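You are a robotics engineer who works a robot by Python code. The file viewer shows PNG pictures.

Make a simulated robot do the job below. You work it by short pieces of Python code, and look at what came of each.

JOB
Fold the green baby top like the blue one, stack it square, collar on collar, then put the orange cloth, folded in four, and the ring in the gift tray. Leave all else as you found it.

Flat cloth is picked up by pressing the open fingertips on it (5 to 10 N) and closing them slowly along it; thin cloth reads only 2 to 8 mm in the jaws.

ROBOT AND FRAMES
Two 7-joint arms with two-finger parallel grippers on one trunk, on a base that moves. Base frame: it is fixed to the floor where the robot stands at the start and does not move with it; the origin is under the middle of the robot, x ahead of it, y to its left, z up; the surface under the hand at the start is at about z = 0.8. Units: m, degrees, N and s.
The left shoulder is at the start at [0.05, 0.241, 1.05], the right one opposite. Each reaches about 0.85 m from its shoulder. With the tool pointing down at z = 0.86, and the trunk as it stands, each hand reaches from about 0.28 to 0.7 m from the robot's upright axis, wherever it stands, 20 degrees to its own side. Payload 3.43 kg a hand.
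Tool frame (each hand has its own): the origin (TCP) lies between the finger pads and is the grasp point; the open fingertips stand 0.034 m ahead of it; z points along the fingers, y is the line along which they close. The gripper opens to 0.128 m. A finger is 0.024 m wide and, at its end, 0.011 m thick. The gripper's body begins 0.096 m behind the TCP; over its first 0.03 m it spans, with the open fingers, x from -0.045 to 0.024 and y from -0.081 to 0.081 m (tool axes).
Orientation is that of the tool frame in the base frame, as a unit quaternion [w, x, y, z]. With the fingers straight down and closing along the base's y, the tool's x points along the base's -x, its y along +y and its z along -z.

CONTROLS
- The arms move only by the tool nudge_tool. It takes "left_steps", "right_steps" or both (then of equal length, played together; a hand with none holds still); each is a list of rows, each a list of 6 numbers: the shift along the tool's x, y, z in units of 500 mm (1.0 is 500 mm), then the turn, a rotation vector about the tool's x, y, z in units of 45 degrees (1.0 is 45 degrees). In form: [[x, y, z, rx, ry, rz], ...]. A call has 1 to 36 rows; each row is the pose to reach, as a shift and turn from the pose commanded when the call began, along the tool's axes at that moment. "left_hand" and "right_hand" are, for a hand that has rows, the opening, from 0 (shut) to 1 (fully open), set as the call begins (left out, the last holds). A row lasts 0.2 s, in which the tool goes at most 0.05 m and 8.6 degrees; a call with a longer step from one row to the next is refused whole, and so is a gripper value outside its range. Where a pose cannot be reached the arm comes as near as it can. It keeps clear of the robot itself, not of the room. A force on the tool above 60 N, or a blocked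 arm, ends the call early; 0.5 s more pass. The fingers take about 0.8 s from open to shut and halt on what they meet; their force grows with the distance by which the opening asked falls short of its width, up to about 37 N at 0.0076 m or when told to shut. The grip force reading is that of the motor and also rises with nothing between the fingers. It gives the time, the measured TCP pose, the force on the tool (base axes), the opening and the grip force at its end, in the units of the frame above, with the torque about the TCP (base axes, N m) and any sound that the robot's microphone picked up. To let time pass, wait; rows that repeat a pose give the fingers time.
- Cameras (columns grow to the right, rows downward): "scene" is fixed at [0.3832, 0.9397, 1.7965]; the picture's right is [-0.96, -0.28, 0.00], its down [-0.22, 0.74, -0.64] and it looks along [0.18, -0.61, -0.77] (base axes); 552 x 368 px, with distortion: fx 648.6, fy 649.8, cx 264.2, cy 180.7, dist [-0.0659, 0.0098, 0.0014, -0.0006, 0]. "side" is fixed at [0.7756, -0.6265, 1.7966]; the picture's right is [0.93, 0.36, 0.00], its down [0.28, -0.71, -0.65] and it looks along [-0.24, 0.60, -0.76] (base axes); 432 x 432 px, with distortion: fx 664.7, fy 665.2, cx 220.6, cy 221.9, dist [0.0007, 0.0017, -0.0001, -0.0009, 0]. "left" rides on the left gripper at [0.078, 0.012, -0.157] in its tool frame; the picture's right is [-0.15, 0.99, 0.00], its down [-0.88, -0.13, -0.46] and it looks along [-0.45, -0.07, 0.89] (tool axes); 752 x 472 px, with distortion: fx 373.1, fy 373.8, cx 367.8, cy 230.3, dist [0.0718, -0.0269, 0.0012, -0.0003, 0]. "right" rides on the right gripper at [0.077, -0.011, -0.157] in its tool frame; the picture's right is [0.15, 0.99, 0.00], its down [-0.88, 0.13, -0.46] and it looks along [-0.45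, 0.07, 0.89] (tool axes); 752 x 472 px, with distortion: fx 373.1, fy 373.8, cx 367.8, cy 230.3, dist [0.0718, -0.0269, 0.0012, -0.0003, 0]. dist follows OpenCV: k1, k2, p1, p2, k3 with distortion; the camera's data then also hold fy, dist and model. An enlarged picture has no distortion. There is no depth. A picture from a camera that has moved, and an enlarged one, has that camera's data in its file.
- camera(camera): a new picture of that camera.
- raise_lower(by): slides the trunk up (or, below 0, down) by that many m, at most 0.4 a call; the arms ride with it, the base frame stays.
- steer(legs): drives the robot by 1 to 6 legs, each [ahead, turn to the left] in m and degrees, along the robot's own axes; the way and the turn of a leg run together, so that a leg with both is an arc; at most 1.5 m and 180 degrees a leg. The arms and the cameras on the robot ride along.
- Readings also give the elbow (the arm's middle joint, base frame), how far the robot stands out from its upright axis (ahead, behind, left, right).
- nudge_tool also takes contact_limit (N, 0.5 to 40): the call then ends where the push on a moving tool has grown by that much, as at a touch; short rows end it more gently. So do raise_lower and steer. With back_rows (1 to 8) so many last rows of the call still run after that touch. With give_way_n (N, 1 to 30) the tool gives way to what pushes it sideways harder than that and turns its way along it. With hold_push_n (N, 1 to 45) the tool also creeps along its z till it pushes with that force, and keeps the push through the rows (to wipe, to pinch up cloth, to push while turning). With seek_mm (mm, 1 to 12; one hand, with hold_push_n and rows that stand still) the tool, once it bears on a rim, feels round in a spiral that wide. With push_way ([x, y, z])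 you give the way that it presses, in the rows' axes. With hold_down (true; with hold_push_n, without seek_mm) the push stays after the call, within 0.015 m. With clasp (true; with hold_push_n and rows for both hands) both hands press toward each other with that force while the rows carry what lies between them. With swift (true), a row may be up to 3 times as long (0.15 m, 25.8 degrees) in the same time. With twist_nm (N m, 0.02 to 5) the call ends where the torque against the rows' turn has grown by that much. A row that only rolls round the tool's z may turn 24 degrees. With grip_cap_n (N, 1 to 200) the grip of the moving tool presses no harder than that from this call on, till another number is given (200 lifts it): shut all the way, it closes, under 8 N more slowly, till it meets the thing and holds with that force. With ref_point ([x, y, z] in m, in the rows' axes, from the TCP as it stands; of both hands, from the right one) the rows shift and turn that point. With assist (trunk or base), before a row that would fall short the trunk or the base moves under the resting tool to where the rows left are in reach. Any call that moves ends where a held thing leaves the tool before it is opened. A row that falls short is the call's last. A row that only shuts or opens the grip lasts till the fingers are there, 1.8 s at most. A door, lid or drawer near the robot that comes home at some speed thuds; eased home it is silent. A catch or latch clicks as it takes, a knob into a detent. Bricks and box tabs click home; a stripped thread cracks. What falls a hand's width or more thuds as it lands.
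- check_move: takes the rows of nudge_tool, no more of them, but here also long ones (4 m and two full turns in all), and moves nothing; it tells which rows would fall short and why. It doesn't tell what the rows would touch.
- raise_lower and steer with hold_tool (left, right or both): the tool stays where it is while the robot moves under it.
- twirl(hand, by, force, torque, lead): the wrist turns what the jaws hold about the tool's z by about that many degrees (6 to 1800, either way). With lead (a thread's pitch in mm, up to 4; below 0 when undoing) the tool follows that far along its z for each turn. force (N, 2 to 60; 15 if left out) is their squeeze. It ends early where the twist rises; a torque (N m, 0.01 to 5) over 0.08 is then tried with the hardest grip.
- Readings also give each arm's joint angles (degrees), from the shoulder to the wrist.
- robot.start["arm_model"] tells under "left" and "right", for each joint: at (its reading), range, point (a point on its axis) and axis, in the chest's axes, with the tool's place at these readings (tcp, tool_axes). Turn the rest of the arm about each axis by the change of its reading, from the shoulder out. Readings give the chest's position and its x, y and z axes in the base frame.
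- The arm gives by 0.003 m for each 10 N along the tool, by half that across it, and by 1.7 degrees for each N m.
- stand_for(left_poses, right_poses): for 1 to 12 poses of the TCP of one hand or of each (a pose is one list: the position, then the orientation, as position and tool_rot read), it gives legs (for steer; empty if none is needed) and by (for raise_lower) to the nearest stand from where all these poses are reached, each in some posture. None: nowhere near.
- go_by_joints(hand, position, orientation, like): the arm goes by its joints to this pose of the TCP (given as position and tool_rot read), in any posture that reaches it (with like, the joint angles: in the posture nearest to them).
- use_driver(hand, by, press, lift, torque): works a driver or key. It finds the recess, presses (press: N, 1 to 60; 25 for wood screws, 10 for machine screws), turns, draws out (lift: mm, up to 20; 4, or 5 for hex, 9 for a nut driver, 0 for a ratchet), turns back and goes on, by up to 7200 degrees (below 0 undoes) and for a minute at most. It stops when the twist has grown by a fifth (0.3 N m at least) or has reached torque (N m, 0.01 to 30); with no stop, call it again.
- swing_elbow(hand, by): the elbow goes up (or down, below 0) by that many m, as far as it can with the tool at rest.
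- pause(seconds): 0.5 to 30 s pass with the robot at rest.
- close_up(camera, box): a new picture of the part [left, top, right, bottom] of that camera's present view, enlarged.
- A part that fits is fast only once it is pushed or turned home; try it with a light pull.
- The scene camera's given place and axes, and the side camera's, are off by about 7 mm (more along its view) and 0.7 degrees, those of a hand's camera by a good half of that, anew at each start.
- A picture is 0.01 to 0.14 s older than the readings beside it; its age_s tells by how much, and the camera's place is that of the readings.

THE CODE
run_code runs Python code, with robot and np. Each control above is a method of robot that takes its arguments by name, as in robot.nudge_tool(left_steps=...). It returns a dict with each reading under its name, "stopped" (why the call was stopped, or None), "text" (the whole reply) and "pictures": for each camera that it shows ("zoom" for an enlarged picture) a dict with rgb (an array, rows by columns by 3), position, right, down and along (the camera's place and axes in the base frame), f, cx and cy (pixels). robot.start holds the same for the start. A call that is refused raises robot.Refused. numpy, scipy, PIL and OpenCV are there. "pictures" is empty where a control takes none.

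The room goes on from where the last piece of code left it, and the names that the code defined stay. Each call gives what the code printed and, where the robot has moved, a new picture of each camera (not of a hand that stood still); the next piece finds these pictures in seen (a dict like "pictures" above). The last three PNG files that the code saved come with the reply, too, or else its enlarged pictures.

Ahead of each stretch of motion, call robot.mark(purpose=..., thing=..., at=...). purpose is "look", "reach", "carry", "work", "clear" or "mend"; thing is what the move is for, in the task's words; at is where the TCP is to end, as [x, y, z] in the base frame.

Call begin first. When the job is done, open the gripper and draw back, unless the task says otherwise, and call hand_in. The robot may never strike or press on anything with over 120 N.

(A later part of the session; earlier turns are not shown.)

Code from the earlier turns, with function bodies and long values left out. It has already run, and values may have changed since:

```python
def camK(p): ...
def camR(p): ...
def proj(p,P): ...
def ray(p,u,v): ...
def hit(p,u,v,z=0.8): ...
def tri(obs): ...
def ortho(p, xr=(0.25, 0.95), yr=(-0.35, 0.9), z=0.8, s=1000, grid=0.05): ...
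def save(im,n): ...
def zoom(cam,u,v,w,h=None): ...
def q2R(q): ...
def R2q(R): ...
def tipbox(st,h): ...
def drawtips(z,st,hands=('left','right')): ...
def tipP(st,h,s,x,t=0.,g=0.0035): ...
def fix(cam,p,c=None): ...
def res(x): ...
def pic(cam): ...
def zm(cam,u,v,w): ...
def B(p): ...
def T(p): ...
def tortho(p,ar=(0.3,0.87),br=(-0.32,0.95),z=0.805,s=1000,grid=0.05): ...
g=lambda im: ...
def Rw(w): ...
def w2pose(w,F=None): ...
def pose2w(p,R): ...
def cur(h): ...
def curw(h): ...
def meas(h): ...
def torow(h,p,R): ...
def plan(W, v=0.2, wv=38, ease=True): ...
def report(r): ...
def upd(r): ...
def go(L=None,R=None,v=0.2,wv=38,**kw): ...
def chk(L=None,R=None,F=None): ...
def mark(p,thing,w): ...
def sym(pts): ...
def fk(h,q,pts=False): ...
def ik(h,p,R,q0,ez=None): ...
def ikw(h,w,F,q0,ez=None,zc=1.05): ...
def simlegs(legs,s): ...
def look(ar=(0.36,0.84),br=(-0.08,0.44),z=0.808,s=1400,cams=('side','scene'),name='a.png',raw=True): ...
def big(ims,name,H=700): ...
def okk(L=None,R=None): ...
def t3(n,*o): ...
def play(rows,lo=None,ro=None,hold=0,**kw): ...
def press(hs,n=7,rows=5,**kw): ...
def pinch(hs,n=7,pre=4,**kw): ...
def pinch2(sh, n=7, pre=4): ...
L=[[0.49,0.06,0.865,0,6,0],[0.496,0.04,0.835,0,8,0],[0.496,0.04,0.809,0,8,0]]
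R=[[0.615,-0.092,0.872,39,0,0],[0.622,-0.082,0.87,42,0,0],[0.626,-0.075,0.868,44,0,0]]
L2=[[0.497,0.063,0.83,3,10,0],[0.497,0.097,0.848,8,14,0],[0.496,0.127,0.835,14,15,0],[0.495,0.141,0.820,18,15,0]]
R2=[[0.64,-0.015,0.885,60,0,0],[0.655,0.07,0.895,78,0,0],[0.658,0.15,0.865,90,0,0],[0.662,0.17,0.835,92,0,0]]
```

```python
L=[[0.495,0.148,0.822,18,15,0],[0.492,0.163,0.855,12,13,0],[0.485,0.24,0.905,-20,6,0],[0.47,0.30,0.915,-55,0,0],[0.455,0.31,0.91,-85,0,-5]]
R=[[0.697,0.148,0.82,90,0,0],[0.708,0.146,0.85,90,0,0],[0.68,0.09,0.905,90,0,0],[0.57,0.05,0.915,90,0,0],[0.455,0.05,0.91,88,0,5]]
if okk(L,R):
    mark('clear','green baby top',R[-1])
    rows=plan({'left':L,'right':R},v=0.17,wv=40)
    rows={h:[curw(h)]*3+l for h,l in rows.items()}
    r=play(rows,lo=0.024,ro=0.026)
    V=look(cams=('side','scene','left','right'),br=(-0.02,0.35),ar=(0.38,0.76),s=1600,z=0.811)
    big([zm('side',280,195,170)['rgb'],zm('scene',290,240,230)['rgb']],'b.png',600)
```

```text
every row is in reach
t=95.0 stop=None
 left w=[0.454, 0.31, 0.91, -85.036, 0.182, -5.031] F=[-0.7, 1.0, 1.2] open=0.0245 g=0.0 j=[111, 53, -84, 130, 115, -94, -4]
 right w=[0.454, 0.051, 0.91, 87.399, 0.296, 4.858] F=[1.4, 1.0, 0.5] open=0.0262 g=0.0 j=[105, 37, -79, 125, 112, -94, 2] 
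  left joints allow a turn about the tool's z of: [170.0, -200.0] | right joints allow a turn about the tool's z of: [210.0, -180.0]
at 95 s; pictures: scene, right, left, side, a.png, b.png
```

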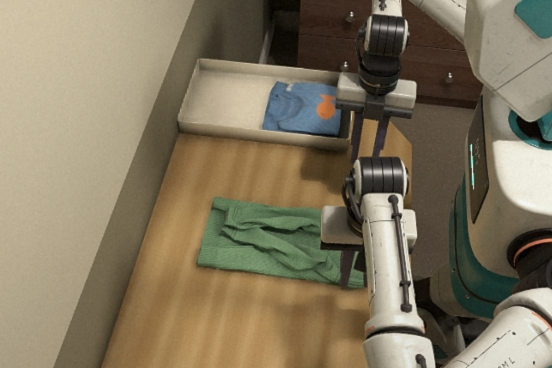

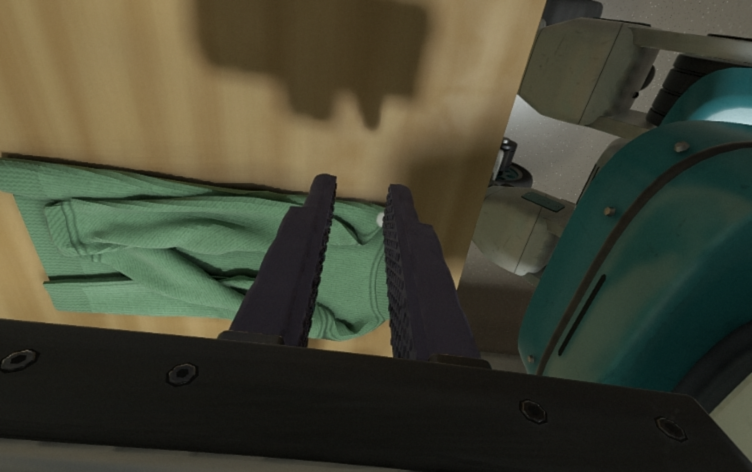

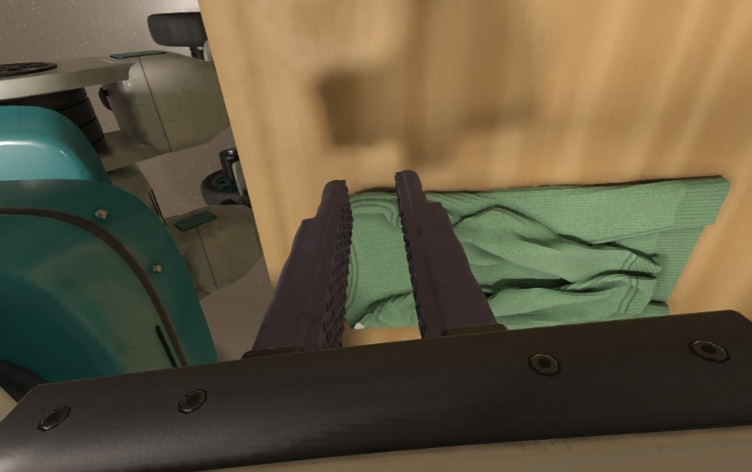

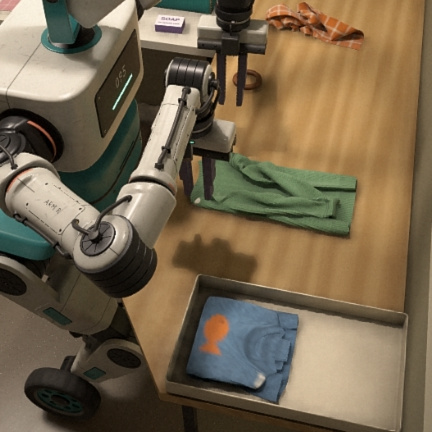

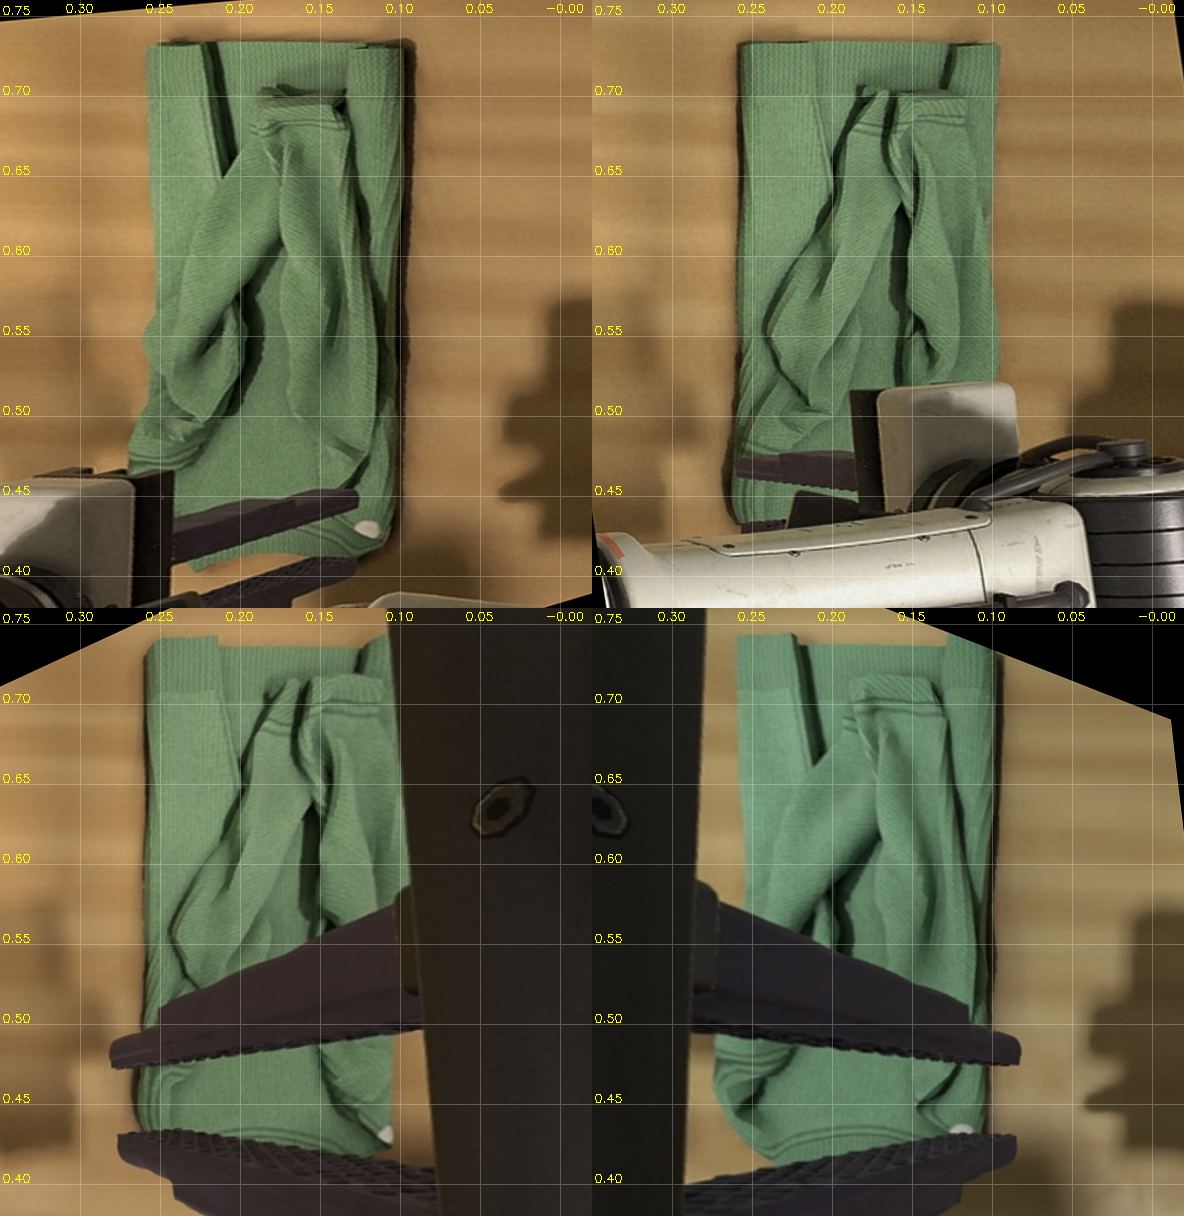

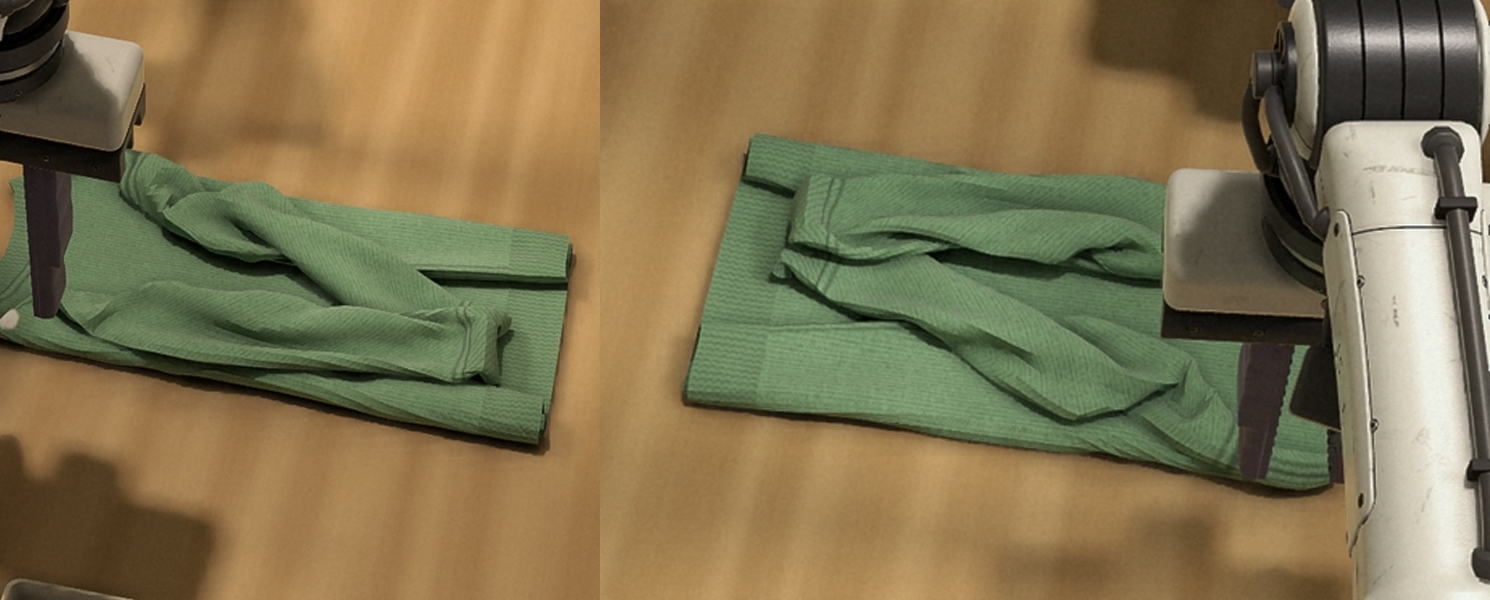

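```python
c2=0.181
L,R=sym([(0.435,c2,0.075,0.865,90,0,7),(0.428,c2,0.057,0.835,90,0,8),(0.428,c2,0.057,0.810,90,0,8)])
L2,R2=sym([(0.447,c2,0.057,0.845,90,0,8),(0.485,0.18,0.057,0.895,90,0,8),(0.565,0.18,0.057,0.922,90,-3,8),(0.64,0.179,0.057,0.885,90,-7,8),(0.68,0.179,0.057,0.832,90,-10,8)])
if okk(L+L2,R+R2):
    mark('reach','green baby top',L[-1])
    r=go(L,R,v=0.15,lo=0.032,ro=0.032)
    save(np.hstack([zm('left',375,190,330)['rgb'],zm('right',360,190,330)['rgb']]),'a.png')
```

```text
every row is in reach
t=96.7 stop=None
 left w=[0.428, 0.238, 0.81, -89.913, 0.033, -7.559] F=[0.5, 1.9, 0.4] open=0.0325 g=0.1 j=[100, 40, -94, 137, 96, -78, 7]
 right w=[0.427, 0.124, 0.81, 90.174, -0.08, 8.135] F=[0.5, 0.8, 1.4] open=0.0321 g=0.0 j=[96, 25, -90, 129, 94, -81, 12] 
  left joints allow a turn about the tool's z of: [180.0, -200.0] | right joints allow a turn about the tool's z of: [160.0, -180.0]
at 97 s; pictures: scene, right, left, side, a.png
```

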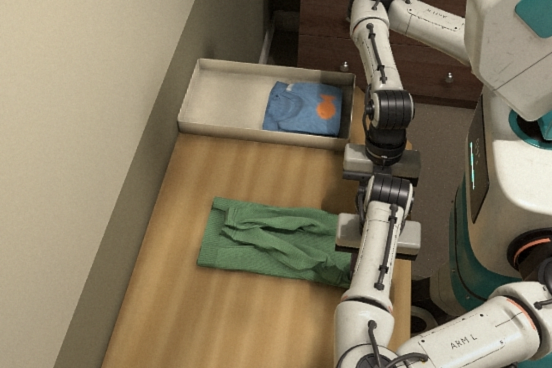

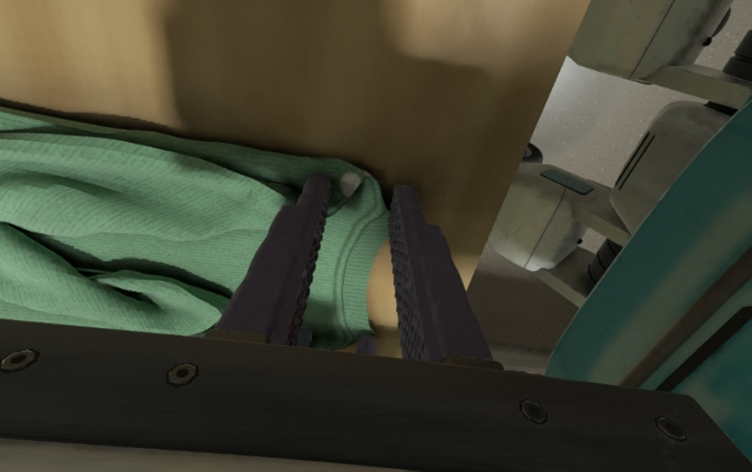

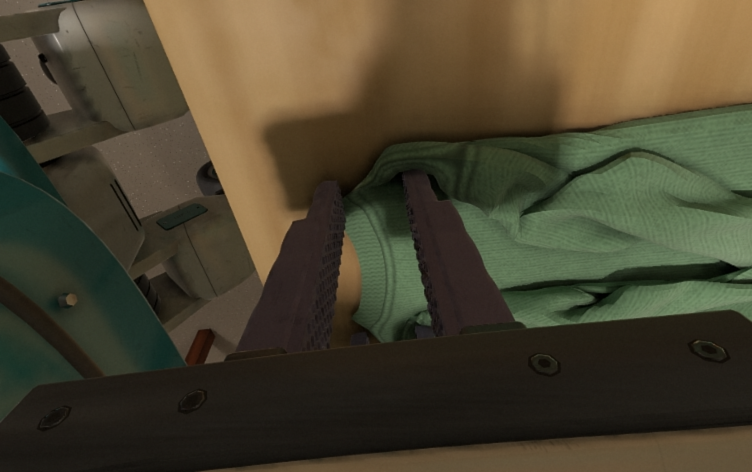

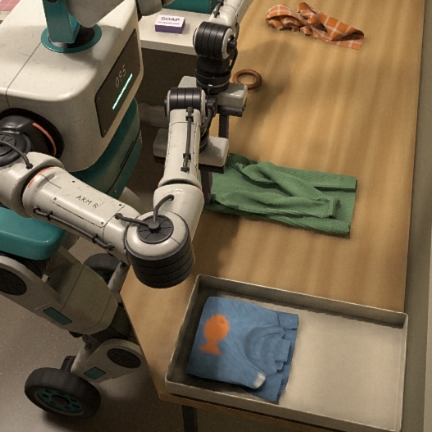

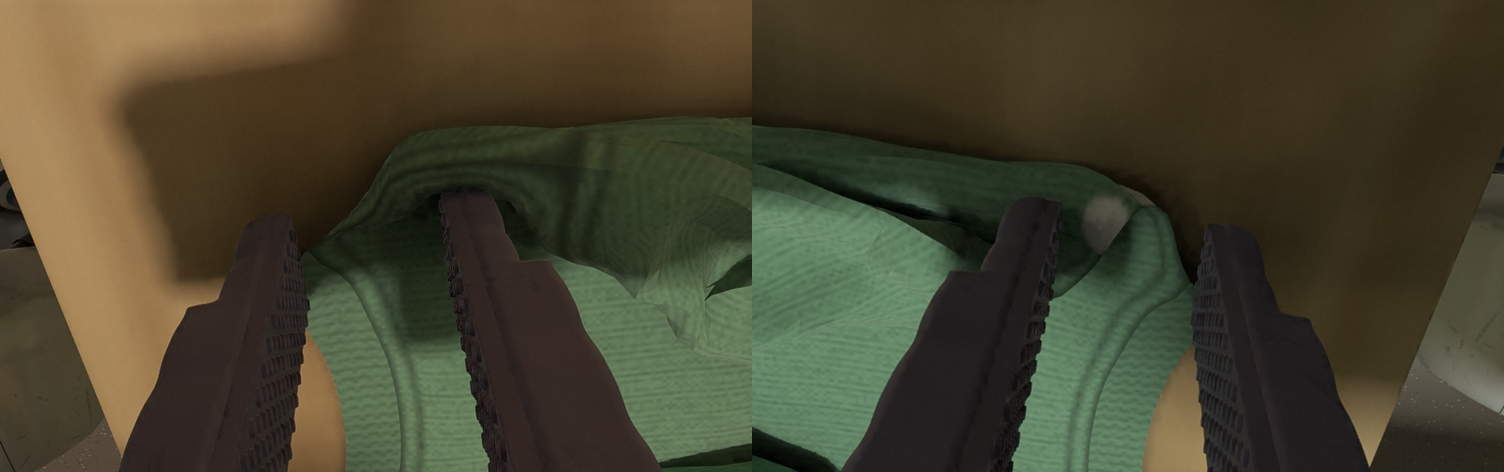

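```python
r=pinch2({'left':(0.013,0),'right':(0.013,0)})
save(np.hstack([zm('left',375,190,330)['rgb'],zm('right',360,190,330)['rgb']]),'a.png')
if min(r['left_opening'],r['right_opening'])>0.002:
    mark('work','green baby top',L2[-1])
    r=go(L2[:3],R2[:3],v=0.11)
    big([zm('side',280,185,190)['rgb'],zm('scene',290,240,230)['rgb']],'b.png',600)
```

```text
t=98.0 stop=None
 left w=[0.429, 0.237, 0.805, -89.913, 0.281, -7.496] F=[-1.5, 3.6, 4.8] open=0.0325 g=0.0 j=[100, 40, -95, 137, 95, -78, 8]
 right w=[0.427, 0.125, 0.807, 90.099, 0.012, 8.216] F=[0.5, 0.1, 4.3] open=0.0321 g=0.0 j=[95, 25, -90, 129, 93, -81, 12] 
  left_mean force: [-1.15, 2.46, 1.98] | right_mean force: [0.39, 0.84, 2.55] | left joints allow a turn about the tool's z of: [180.0, -160.0] | right joints allow a turn about the tool's z of: [160.0, -180.0]
t=98.7 stop=None
 left w=[0.429, 0.237, 0.805, -89.913, 0.281, -7.496] F=[-1.5, 3.6, 4.3] open=0.0325 g=0.1 j=[100, 40, -95, 137, 95, -78, 8]
 right w=[0.427, 0.125, 0.806, 90.174, 0.082, 8.123] F=[0.6, 0.0, 5.6] open=0.0321 g=0.0 j=[95, 25, -90, 129, 93, -81, 12] 
  left_mean force: [-1.99, 3.32, 4.4] | right_mean force: [0.45, 0.14, 4.92] | right joints allow a turn about the tool's z of: [160.0, -180.0]
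t=99.5 stop=None
 left w=[0.429, 0.237, 0.804, -89.913, 0.443, -7.507] F=[-1.6, 3.1, 6.9] open=0.0323 g=0.0 j=[100, 40, -95, 137, 95, -78, 8]
 right w=[0.427, 0.125, 0.806, 90.174, 0.082, 8.123] F=[0.7, -0.1, 5.4] open=0.0321 g=0.0 j=[95, 25, -90, 129, 93, -81, 12] 
  left_mean force: [-2.08, 3.03, 6.35] | right_mean force: [0.58, -0.01, 5.55] | left joints allow a turn about the tool's z of: [180.0, -160.0]
t=101.1 stop=None
 left w=[0.442, 0.236, 0.805, -90.075, 0.085, -7.808] F=[-1.2, 1.9, 7.1] open=0.0024 g=37.3 j=[99, 40, -95, 134, 95, -78, 5]
 right w=[0.44, 0.126, 0.806, 90.336, -0.253, 8.145] F=[-1.1, -0.0, 8.1] open=0.0029 g=37.0 j=[95, 26, -90, 126, 94, -81, 9] 
  left_mean force: [-2.39, 1.41, 7.55] | right_mean force: [-1.46, 0.75, 6.52] | left joints allow a turn about the tool's z of: [170.0, -170.0] | right joints allow a turn about the tool's z of: [160.0, -180.0]
t=103.7 stop=None
 left w=[0.565, 0.238, 0.92, -89.901, -3.088, -7.997] F=[0.2, 0.4, -0.2] open=0.0022 g=36.9 j=[106, 34, -86, 100, 112, -94, -20]
 right w=[0.565, 0.122, 0.921, 89.85, -2.755, 7.926] F=[-0.5, 0.4, 0.8] open=0.0029 g=37.3 j=[102, 21, -81, 92, 108, -96, -16] 
  left joints allow a turn about the tool's z of: [150.0, -220.0] | right joints allow a turn about the tool's z of: [220.0, -150.0]
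at 104 s; pictures: scene, right, left, side, a.png, b.png
```

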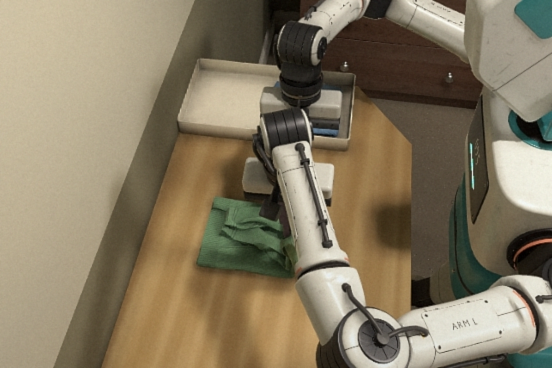

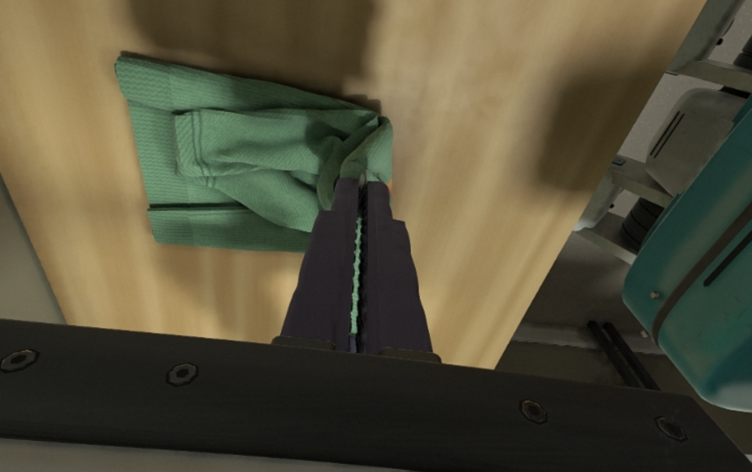

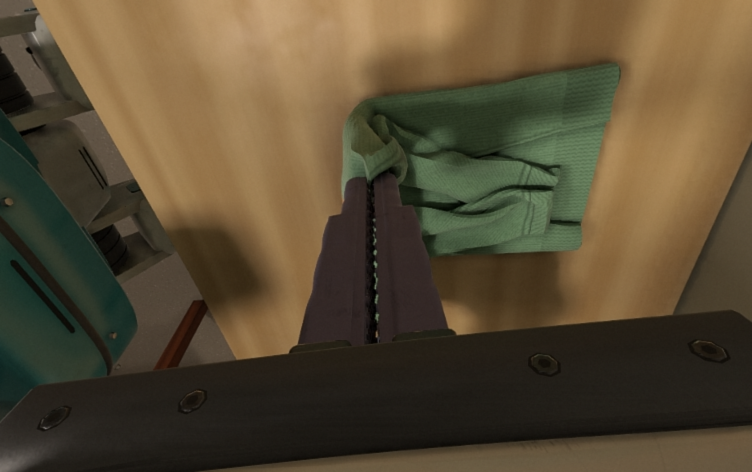

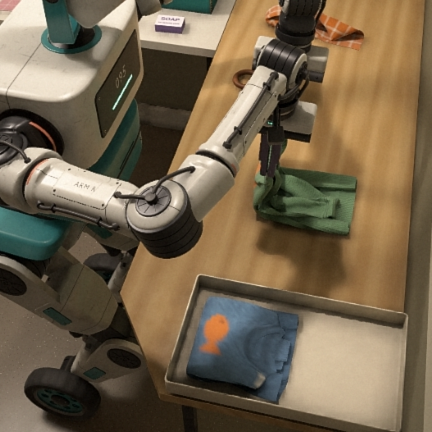

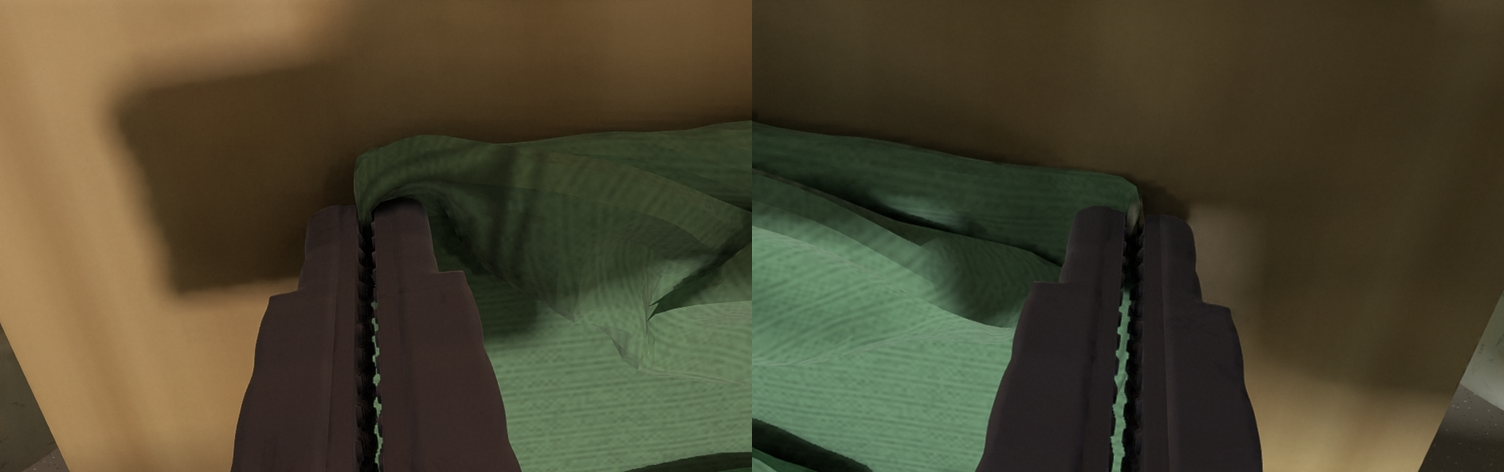

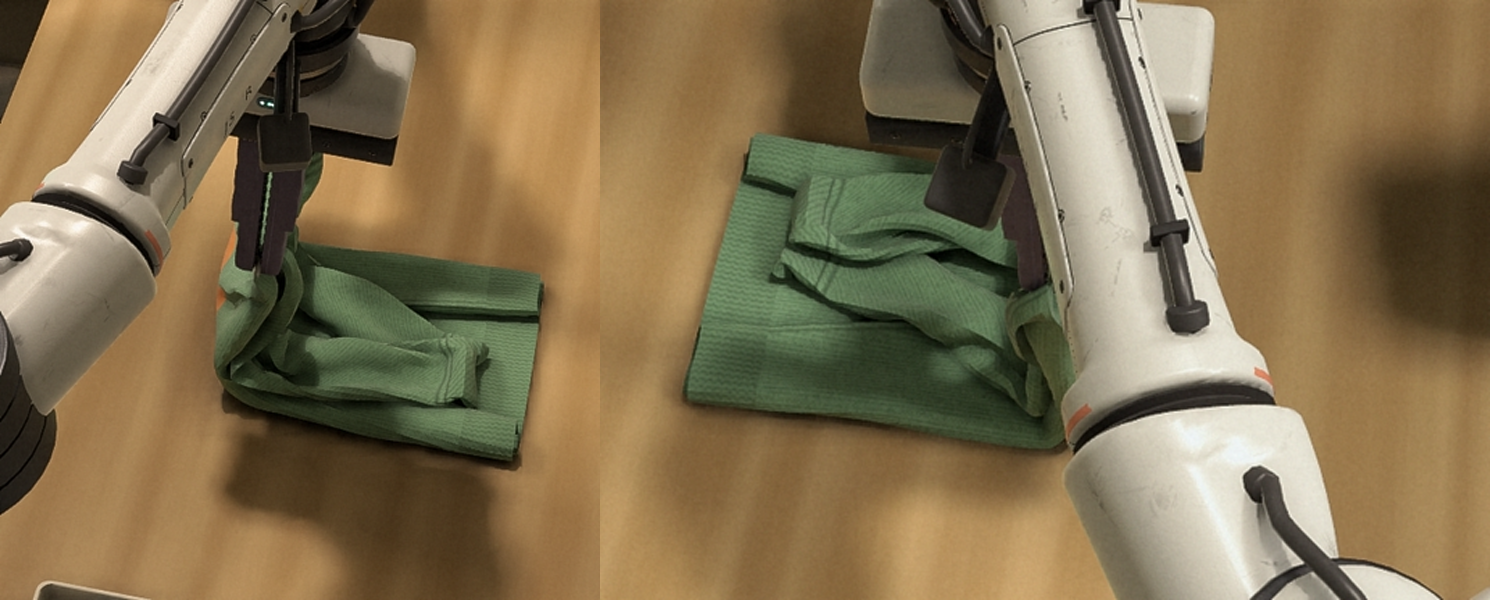

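```python
L3,R3=sym([(0.635,0.179,0.057,0.892,90,-7,8),(0.672,0.179,0.057,0.855,90,-10,8),(0.683,0.179,0.057,0.830,90,-11,8)])
if okk(L3,R3):
    r=go(L3,R3,v=0.1)
    V=look(cams=('side','scene','left','right'),br=(0.02,0.33),ar=(0.5,0.8),s=1900,z=0.82)
    big([zm('side',310,195,130)['rgb'],zm('scene',250,240,180)['rgb']],'b.png',600)
```

```text
every row is in reach
t=106.4 stop=None
 left w=[0.683, 0.237, 0.83, -89.54, -10.956, -7.89] F=[0.6, 0.8, -0.5] open=0.0022 g=36.8 j=[95, 18, -91, 58, 107, -96, -46]
 right w=[0.683, 0.122, 0.829, 90.047, -11.154, 7.958] F=[-0.9, 0.1, 0.5] open=0.0029 g=37.3 j=[93, 4, -86, 46, 103, -98, -48] 
  left joints allow a turn about the tool's z of: [120.0, -230.0] | right joints allow a turn about the tool's z of: [220.0, -120.0]
at 106 s; pictures: scene, right, left, side, a.png, b.png
```

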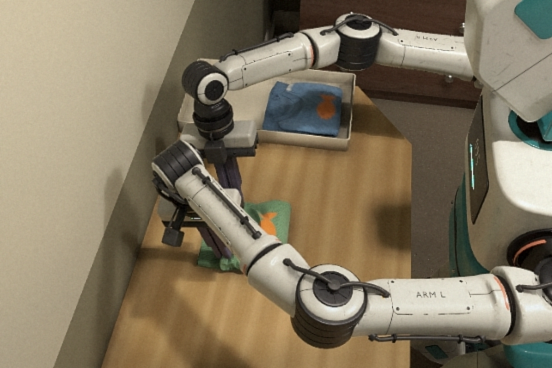

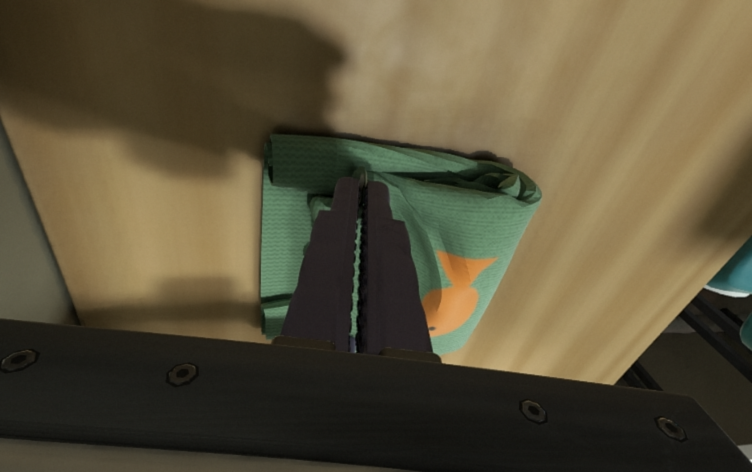

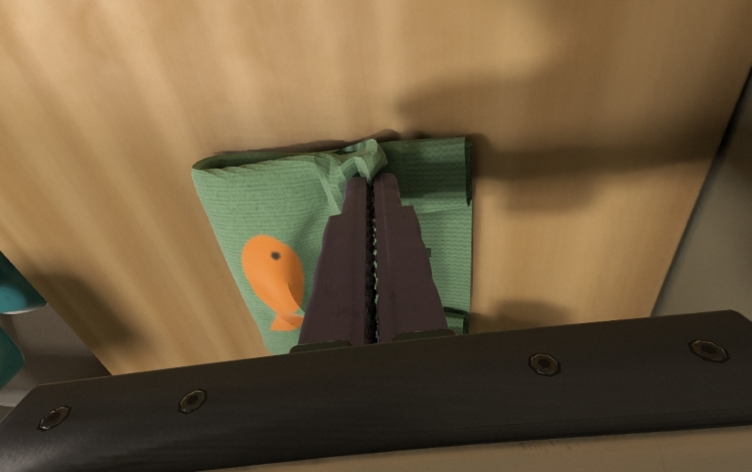

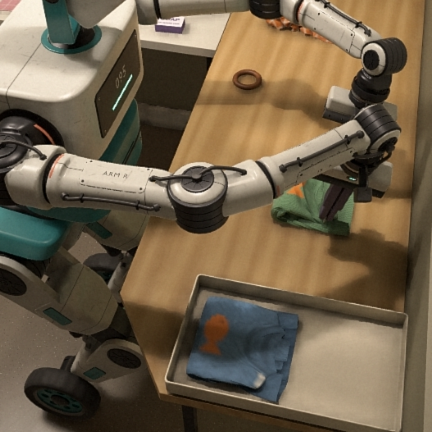

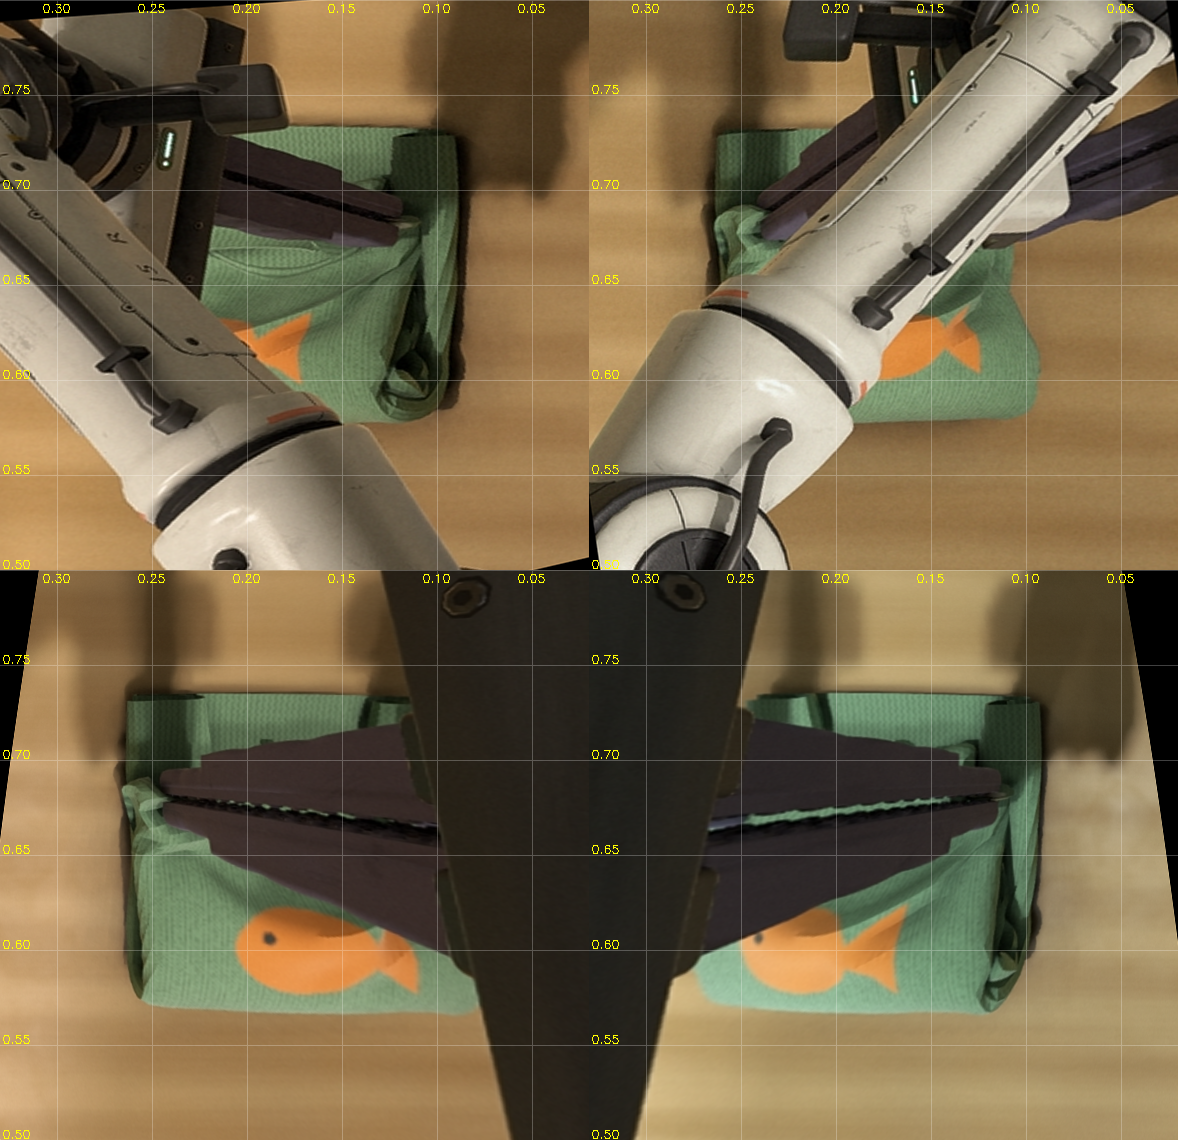

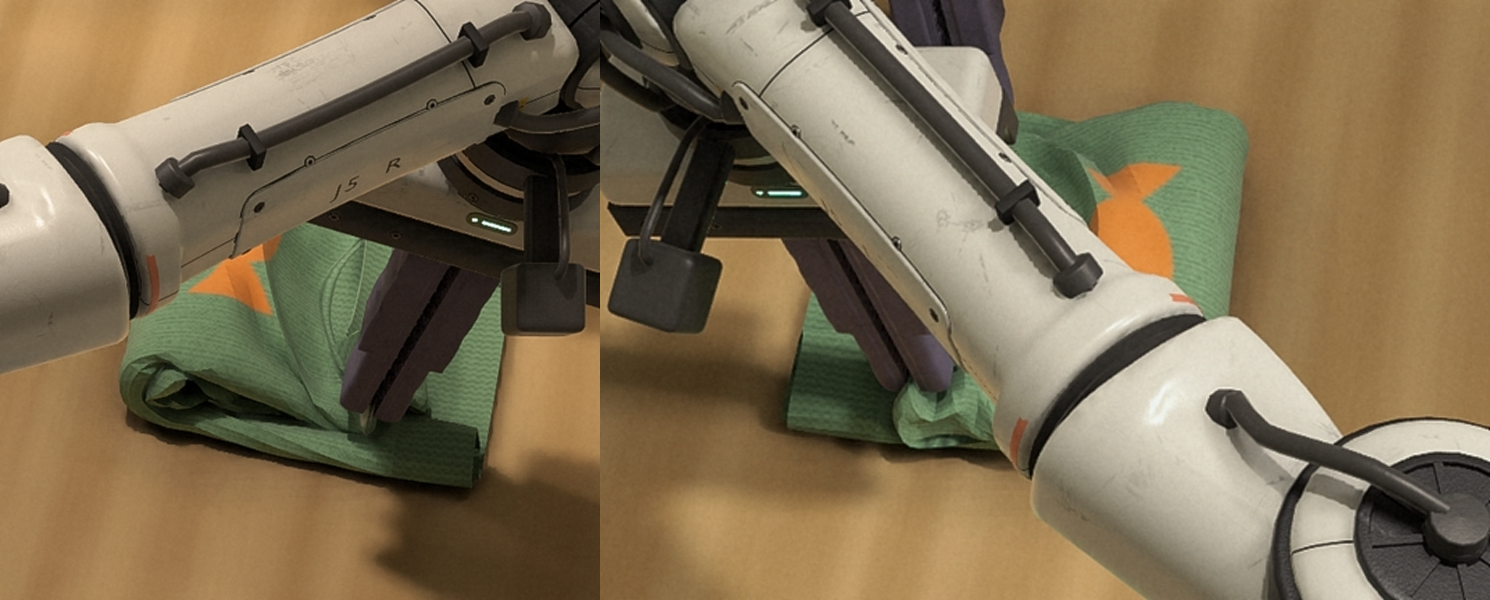

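```python
L,R=sym([(0.703,0.179,0.057,0.831,90,-6,8),(0.73,0.179,0.057,0.833,90,0,8),(0.738,0.179,0.06,0.85,90,2,8),(0.72,0.179,0.10,0.89,85,2,10),(0.67,0.179,0.16,0.90,55,0,15),(0.65,0.179,0.16,0.89,20,0,18)])
if okk(L,R):
    mark('clear','green baby top',L[-1])
    r1=plan({'left':L[:3],'right':R[:3]},v=0.07)
    r=play({h:[curw(h)]*2+l for h,l in r1.items()},lo=0.022,ro=0.022)
    r=go(L[3:],R[3:],v=0.16,lo=0.07,ro=0.07)
    V=look(cams=('side','scene','left','right'),br=(0.02,0.33),ar=(0.5,0.8),s=1900,z=0.82)
    big([zm('side',310,195,130)['rgb'],zm('scene',250,240,180)['rgb']],'b.png',600)
```

```text
every row is in reach
t=113.3 stop=None
 left w=[0.739, 0.238, 0.85, -90.312, 1.812, -8.43] F=[-0.8, 1.2, -0.6] open=0.0223 g=0.0 j=[98, 18, -92, 60, 101, -87, -48]
 right w=[0.738, 0.119, 0.85, 90.174, 1.786, 8.084] F=[-0.3, 2.3, 0.2] open=0.0219 g=0.1 j=[96, 5, -88, 48, 98, -89, -48] 
  left joints allow a turn about the tool's z of: [120.0, -220.0] | right joints allow a turn about the tool's z of: [220.0, -120.0]
t=116.2 stop=None
 left w=[0.65, 0.339, 0.89, -19.702, 0.138, -17.583] F=[1.3, 1.8, -0.1] open=0.0700 g=0.1 j=[104, 48, -92, 89, 112, -86, 23]
 right w=[0.65, 0.019, 0.89, 19.591, 0.028, 18.283] F=[0.7, -0.2, 1.3] open=0.0695 g=0.1 j=[99, 38, -86, 86, 109, -86, 29] 
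  left joints allow a turn about the tool's z of: [190.0, -150.0] | right joints allow a turn about the tool's z of: [150.0, -200.0]
at 116 s; pictures: scene, right, left, side, a.png, b.png
```

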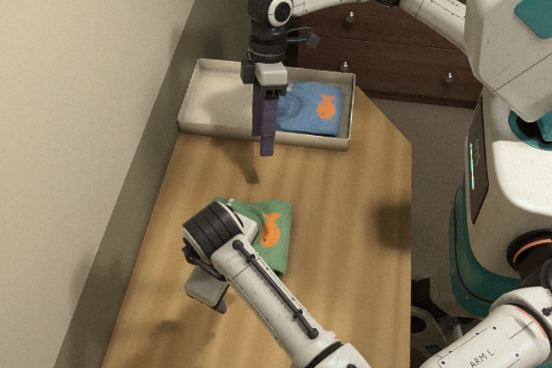

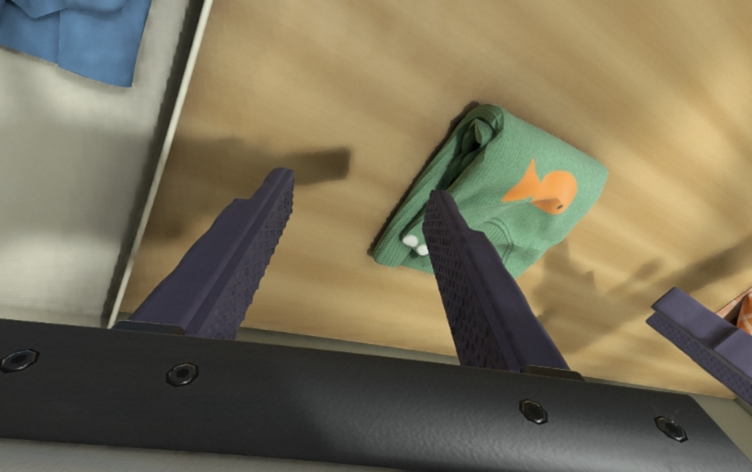

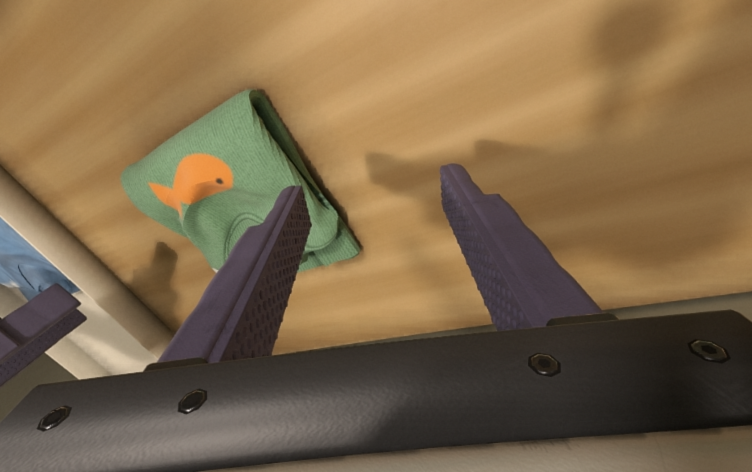

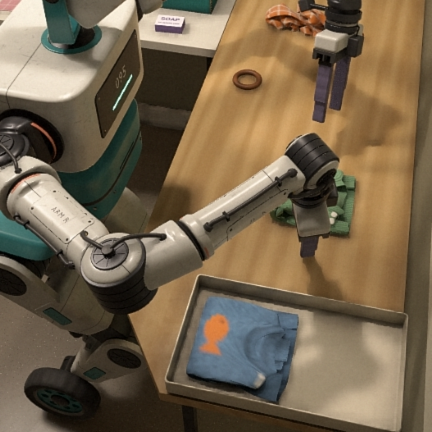

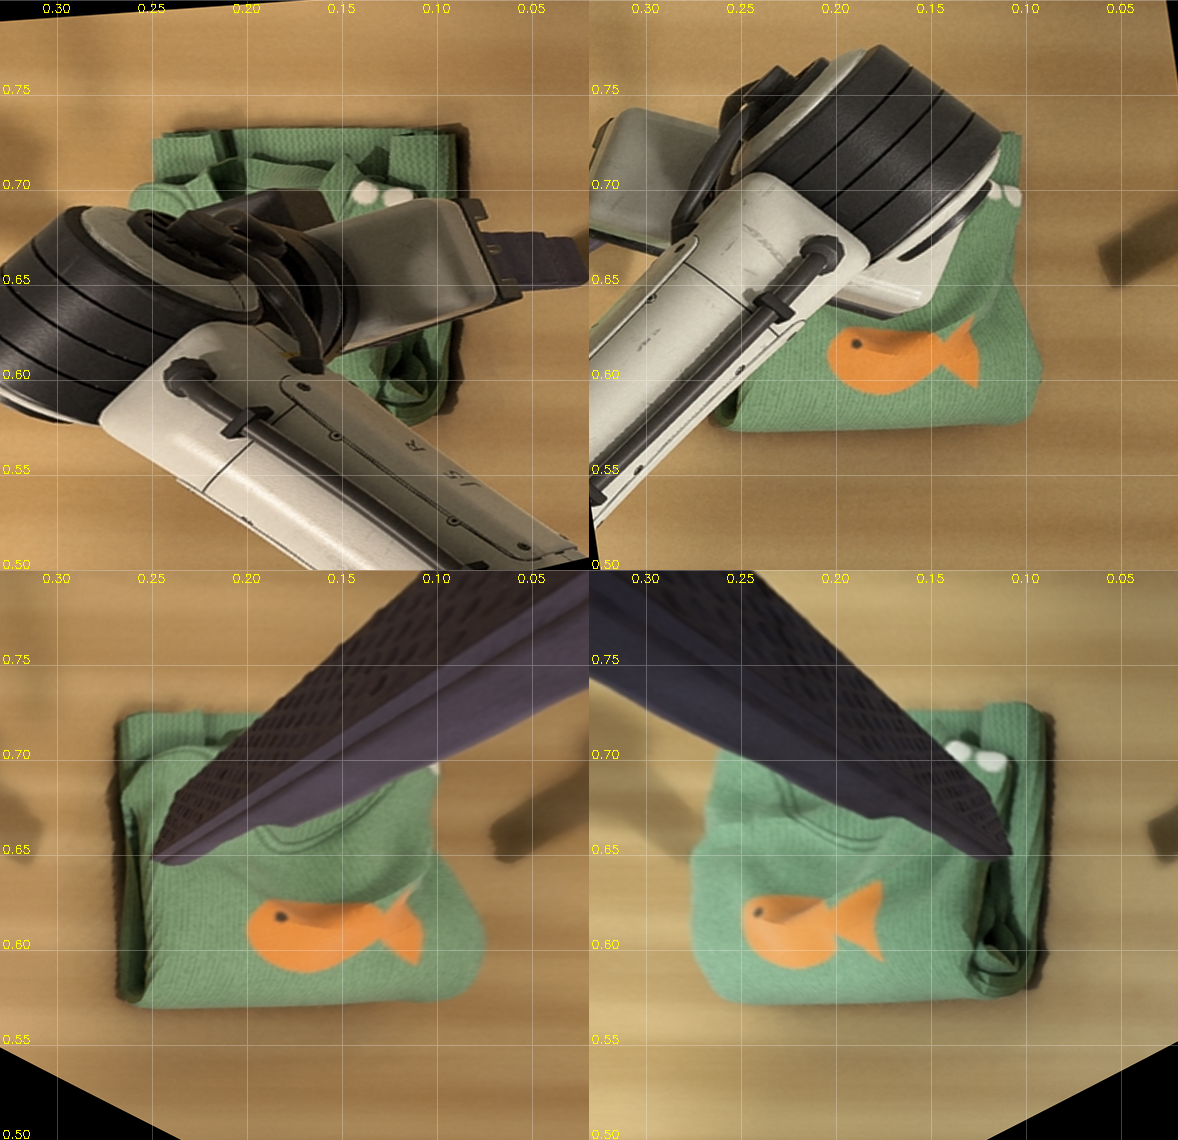

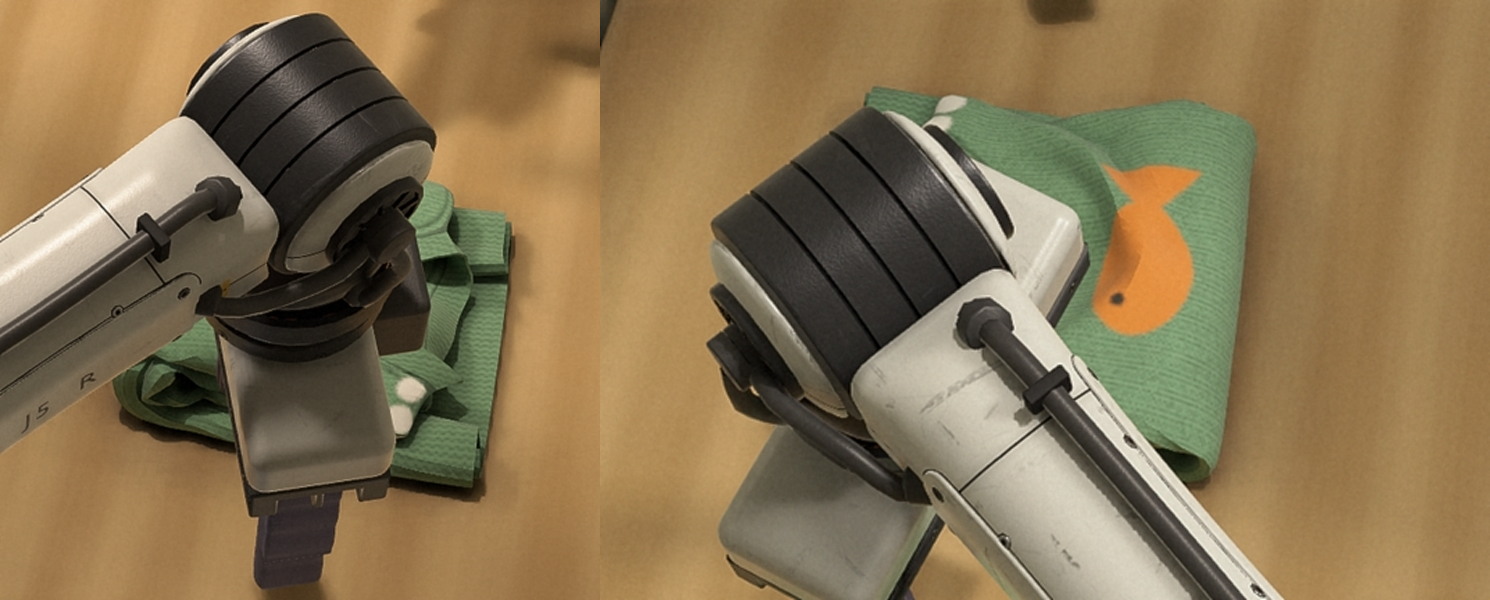

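```python
zl=zm('left',245,185,330);zr=zm('right',490,195,330)
save(np.hstack([zl['rgb'],zr['rgb']]),'a.png')
pl=V['left'];pr=V['right']
t3('eye',(pl,219.5,181),(pr,560,206));t3('tail1',(pl,148,182),(pr,532,160));t3('tail2',(pl,181,215),(pr,502,201))
```

```text
eye [0.6144 0.2081 0.8452] [0.0006, 0.0006]
tail1 [0.5922 0.1479 0.8476] [0.0015, 0.0015]
tail2 [0.6275 0.1499 0.8464] [0.0023, 0.0023]
at 116 s; pictures: a.png
```

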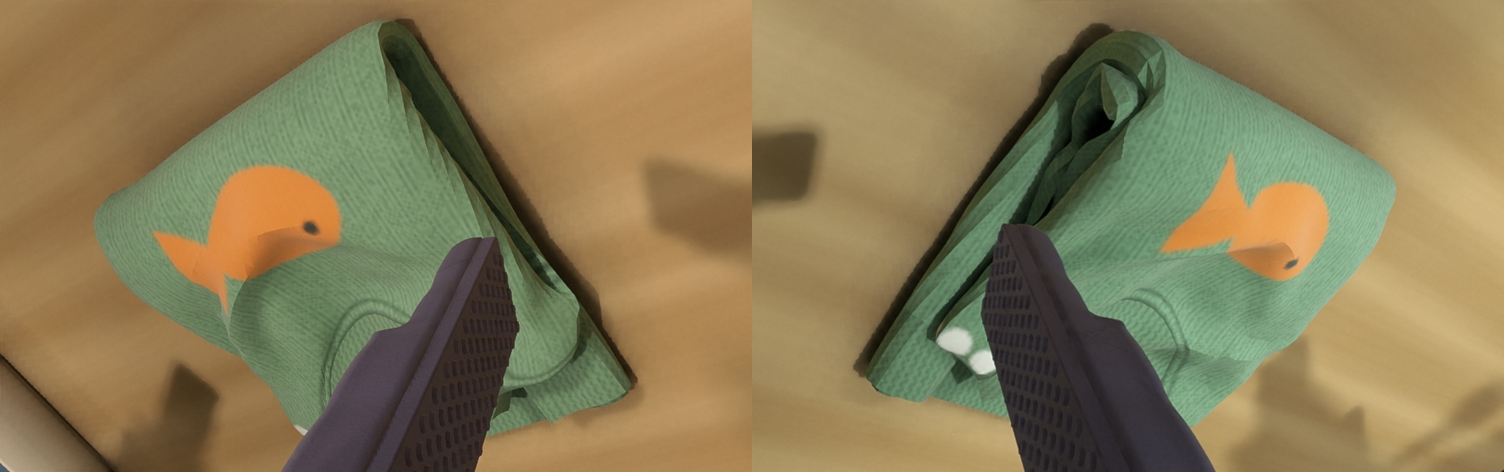

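```python
c3=0.1785
Lg,Rg=sym([(0.665,c3,0.085,0.865,0,0,22),(0.665,c3,0.069,0.835,0,0,22),(0.665,c3,0.068,0.816,0,0,22),(0.665,c3,0.051,0.808,0,0,22)])
for pa in (0,8,15):
    Lc,Rc=sym([(0.66,c3,0.051,0.91,0,0,22),(0.62,0.0,0.051,0.93,0,pa,22),(0.596,-0.176,0.051,0.91,0,pa,22),(0.596,-0.176,0.051,0.83,0,pa,22),(0.596,-0.176,0.07,0.835,0,pa,22),(0.596,-0.176,0.09,0.9,0,pa,22)])
    okk(Lg+Lc,Rg+Rc)
```

```text
left hand would fall short: row 7, 8 (row 7: the arm would meet the robot's body; short by 0.028 m and 0.0 degrees; another posture of the arm reaches the last pose; with assist the robot looks for a place from which the rows are in reach)
left hand would fall short: row 7, 8 (row 7: the arm would meet the robot's body; short by 0.014 m and 0.0 degrees; another posture of the arm reaches the last pose; with assist the robot looks for a place from which the rows are in reach)
left hand would fall short: row 7 (row 7: the arm would meet the robot's body; short by 0.008 m and 0.0 degrees; another posture of the arm reaches the last pose; with assist the robot looks for a place from which the rows are in reach)
at 116 s; pictures: scene, side
```

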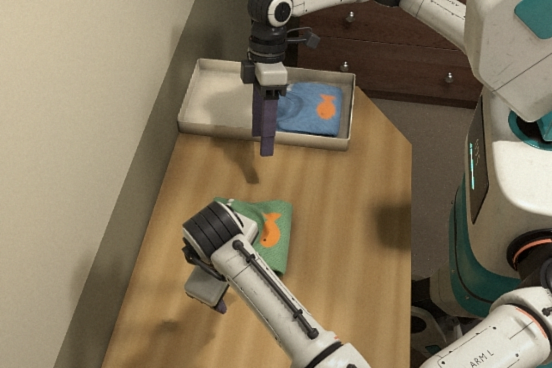

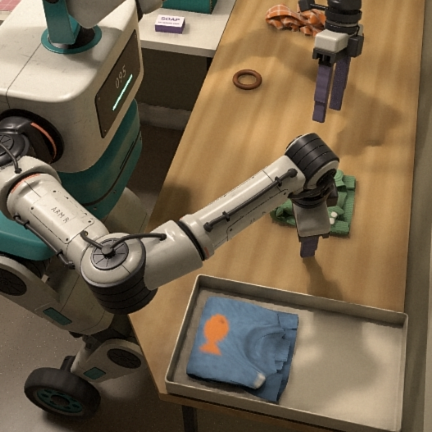

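```python
for pa,pl_,pr_ in [(0,30,22),(5,28,20),(10,26,22),(0,34,18)]:
    Lc,Rc=sym([(0.66,c3,0.051,0.91,0,0,22),(0.62,0.0,0.051,0.93,0,pa,22),(0.596,-0.176,0.051,0.90,0,pa,22),(0.596,-0.176,0.051,0.83,0,pa,22),(0.596,-0.176,0.07,0.835,0,pa,22),(0.596,-0.176,0.09,0.9,0,pa,22)])
    for w in Lc[1:]: w[5]=-pl_
    for w in Rc[1:]: w[5]=pr_
    print(pa,pl_,pr_,end=' ');okk(Lg+Lc,Rg+Rc)
```

```text
0 30 22 every row is in reach
5 28 20 every row is in reach
10 26 22 every row is in reach
0 34 18 every row is in reach
at 116 s; pictures: scene, side
```

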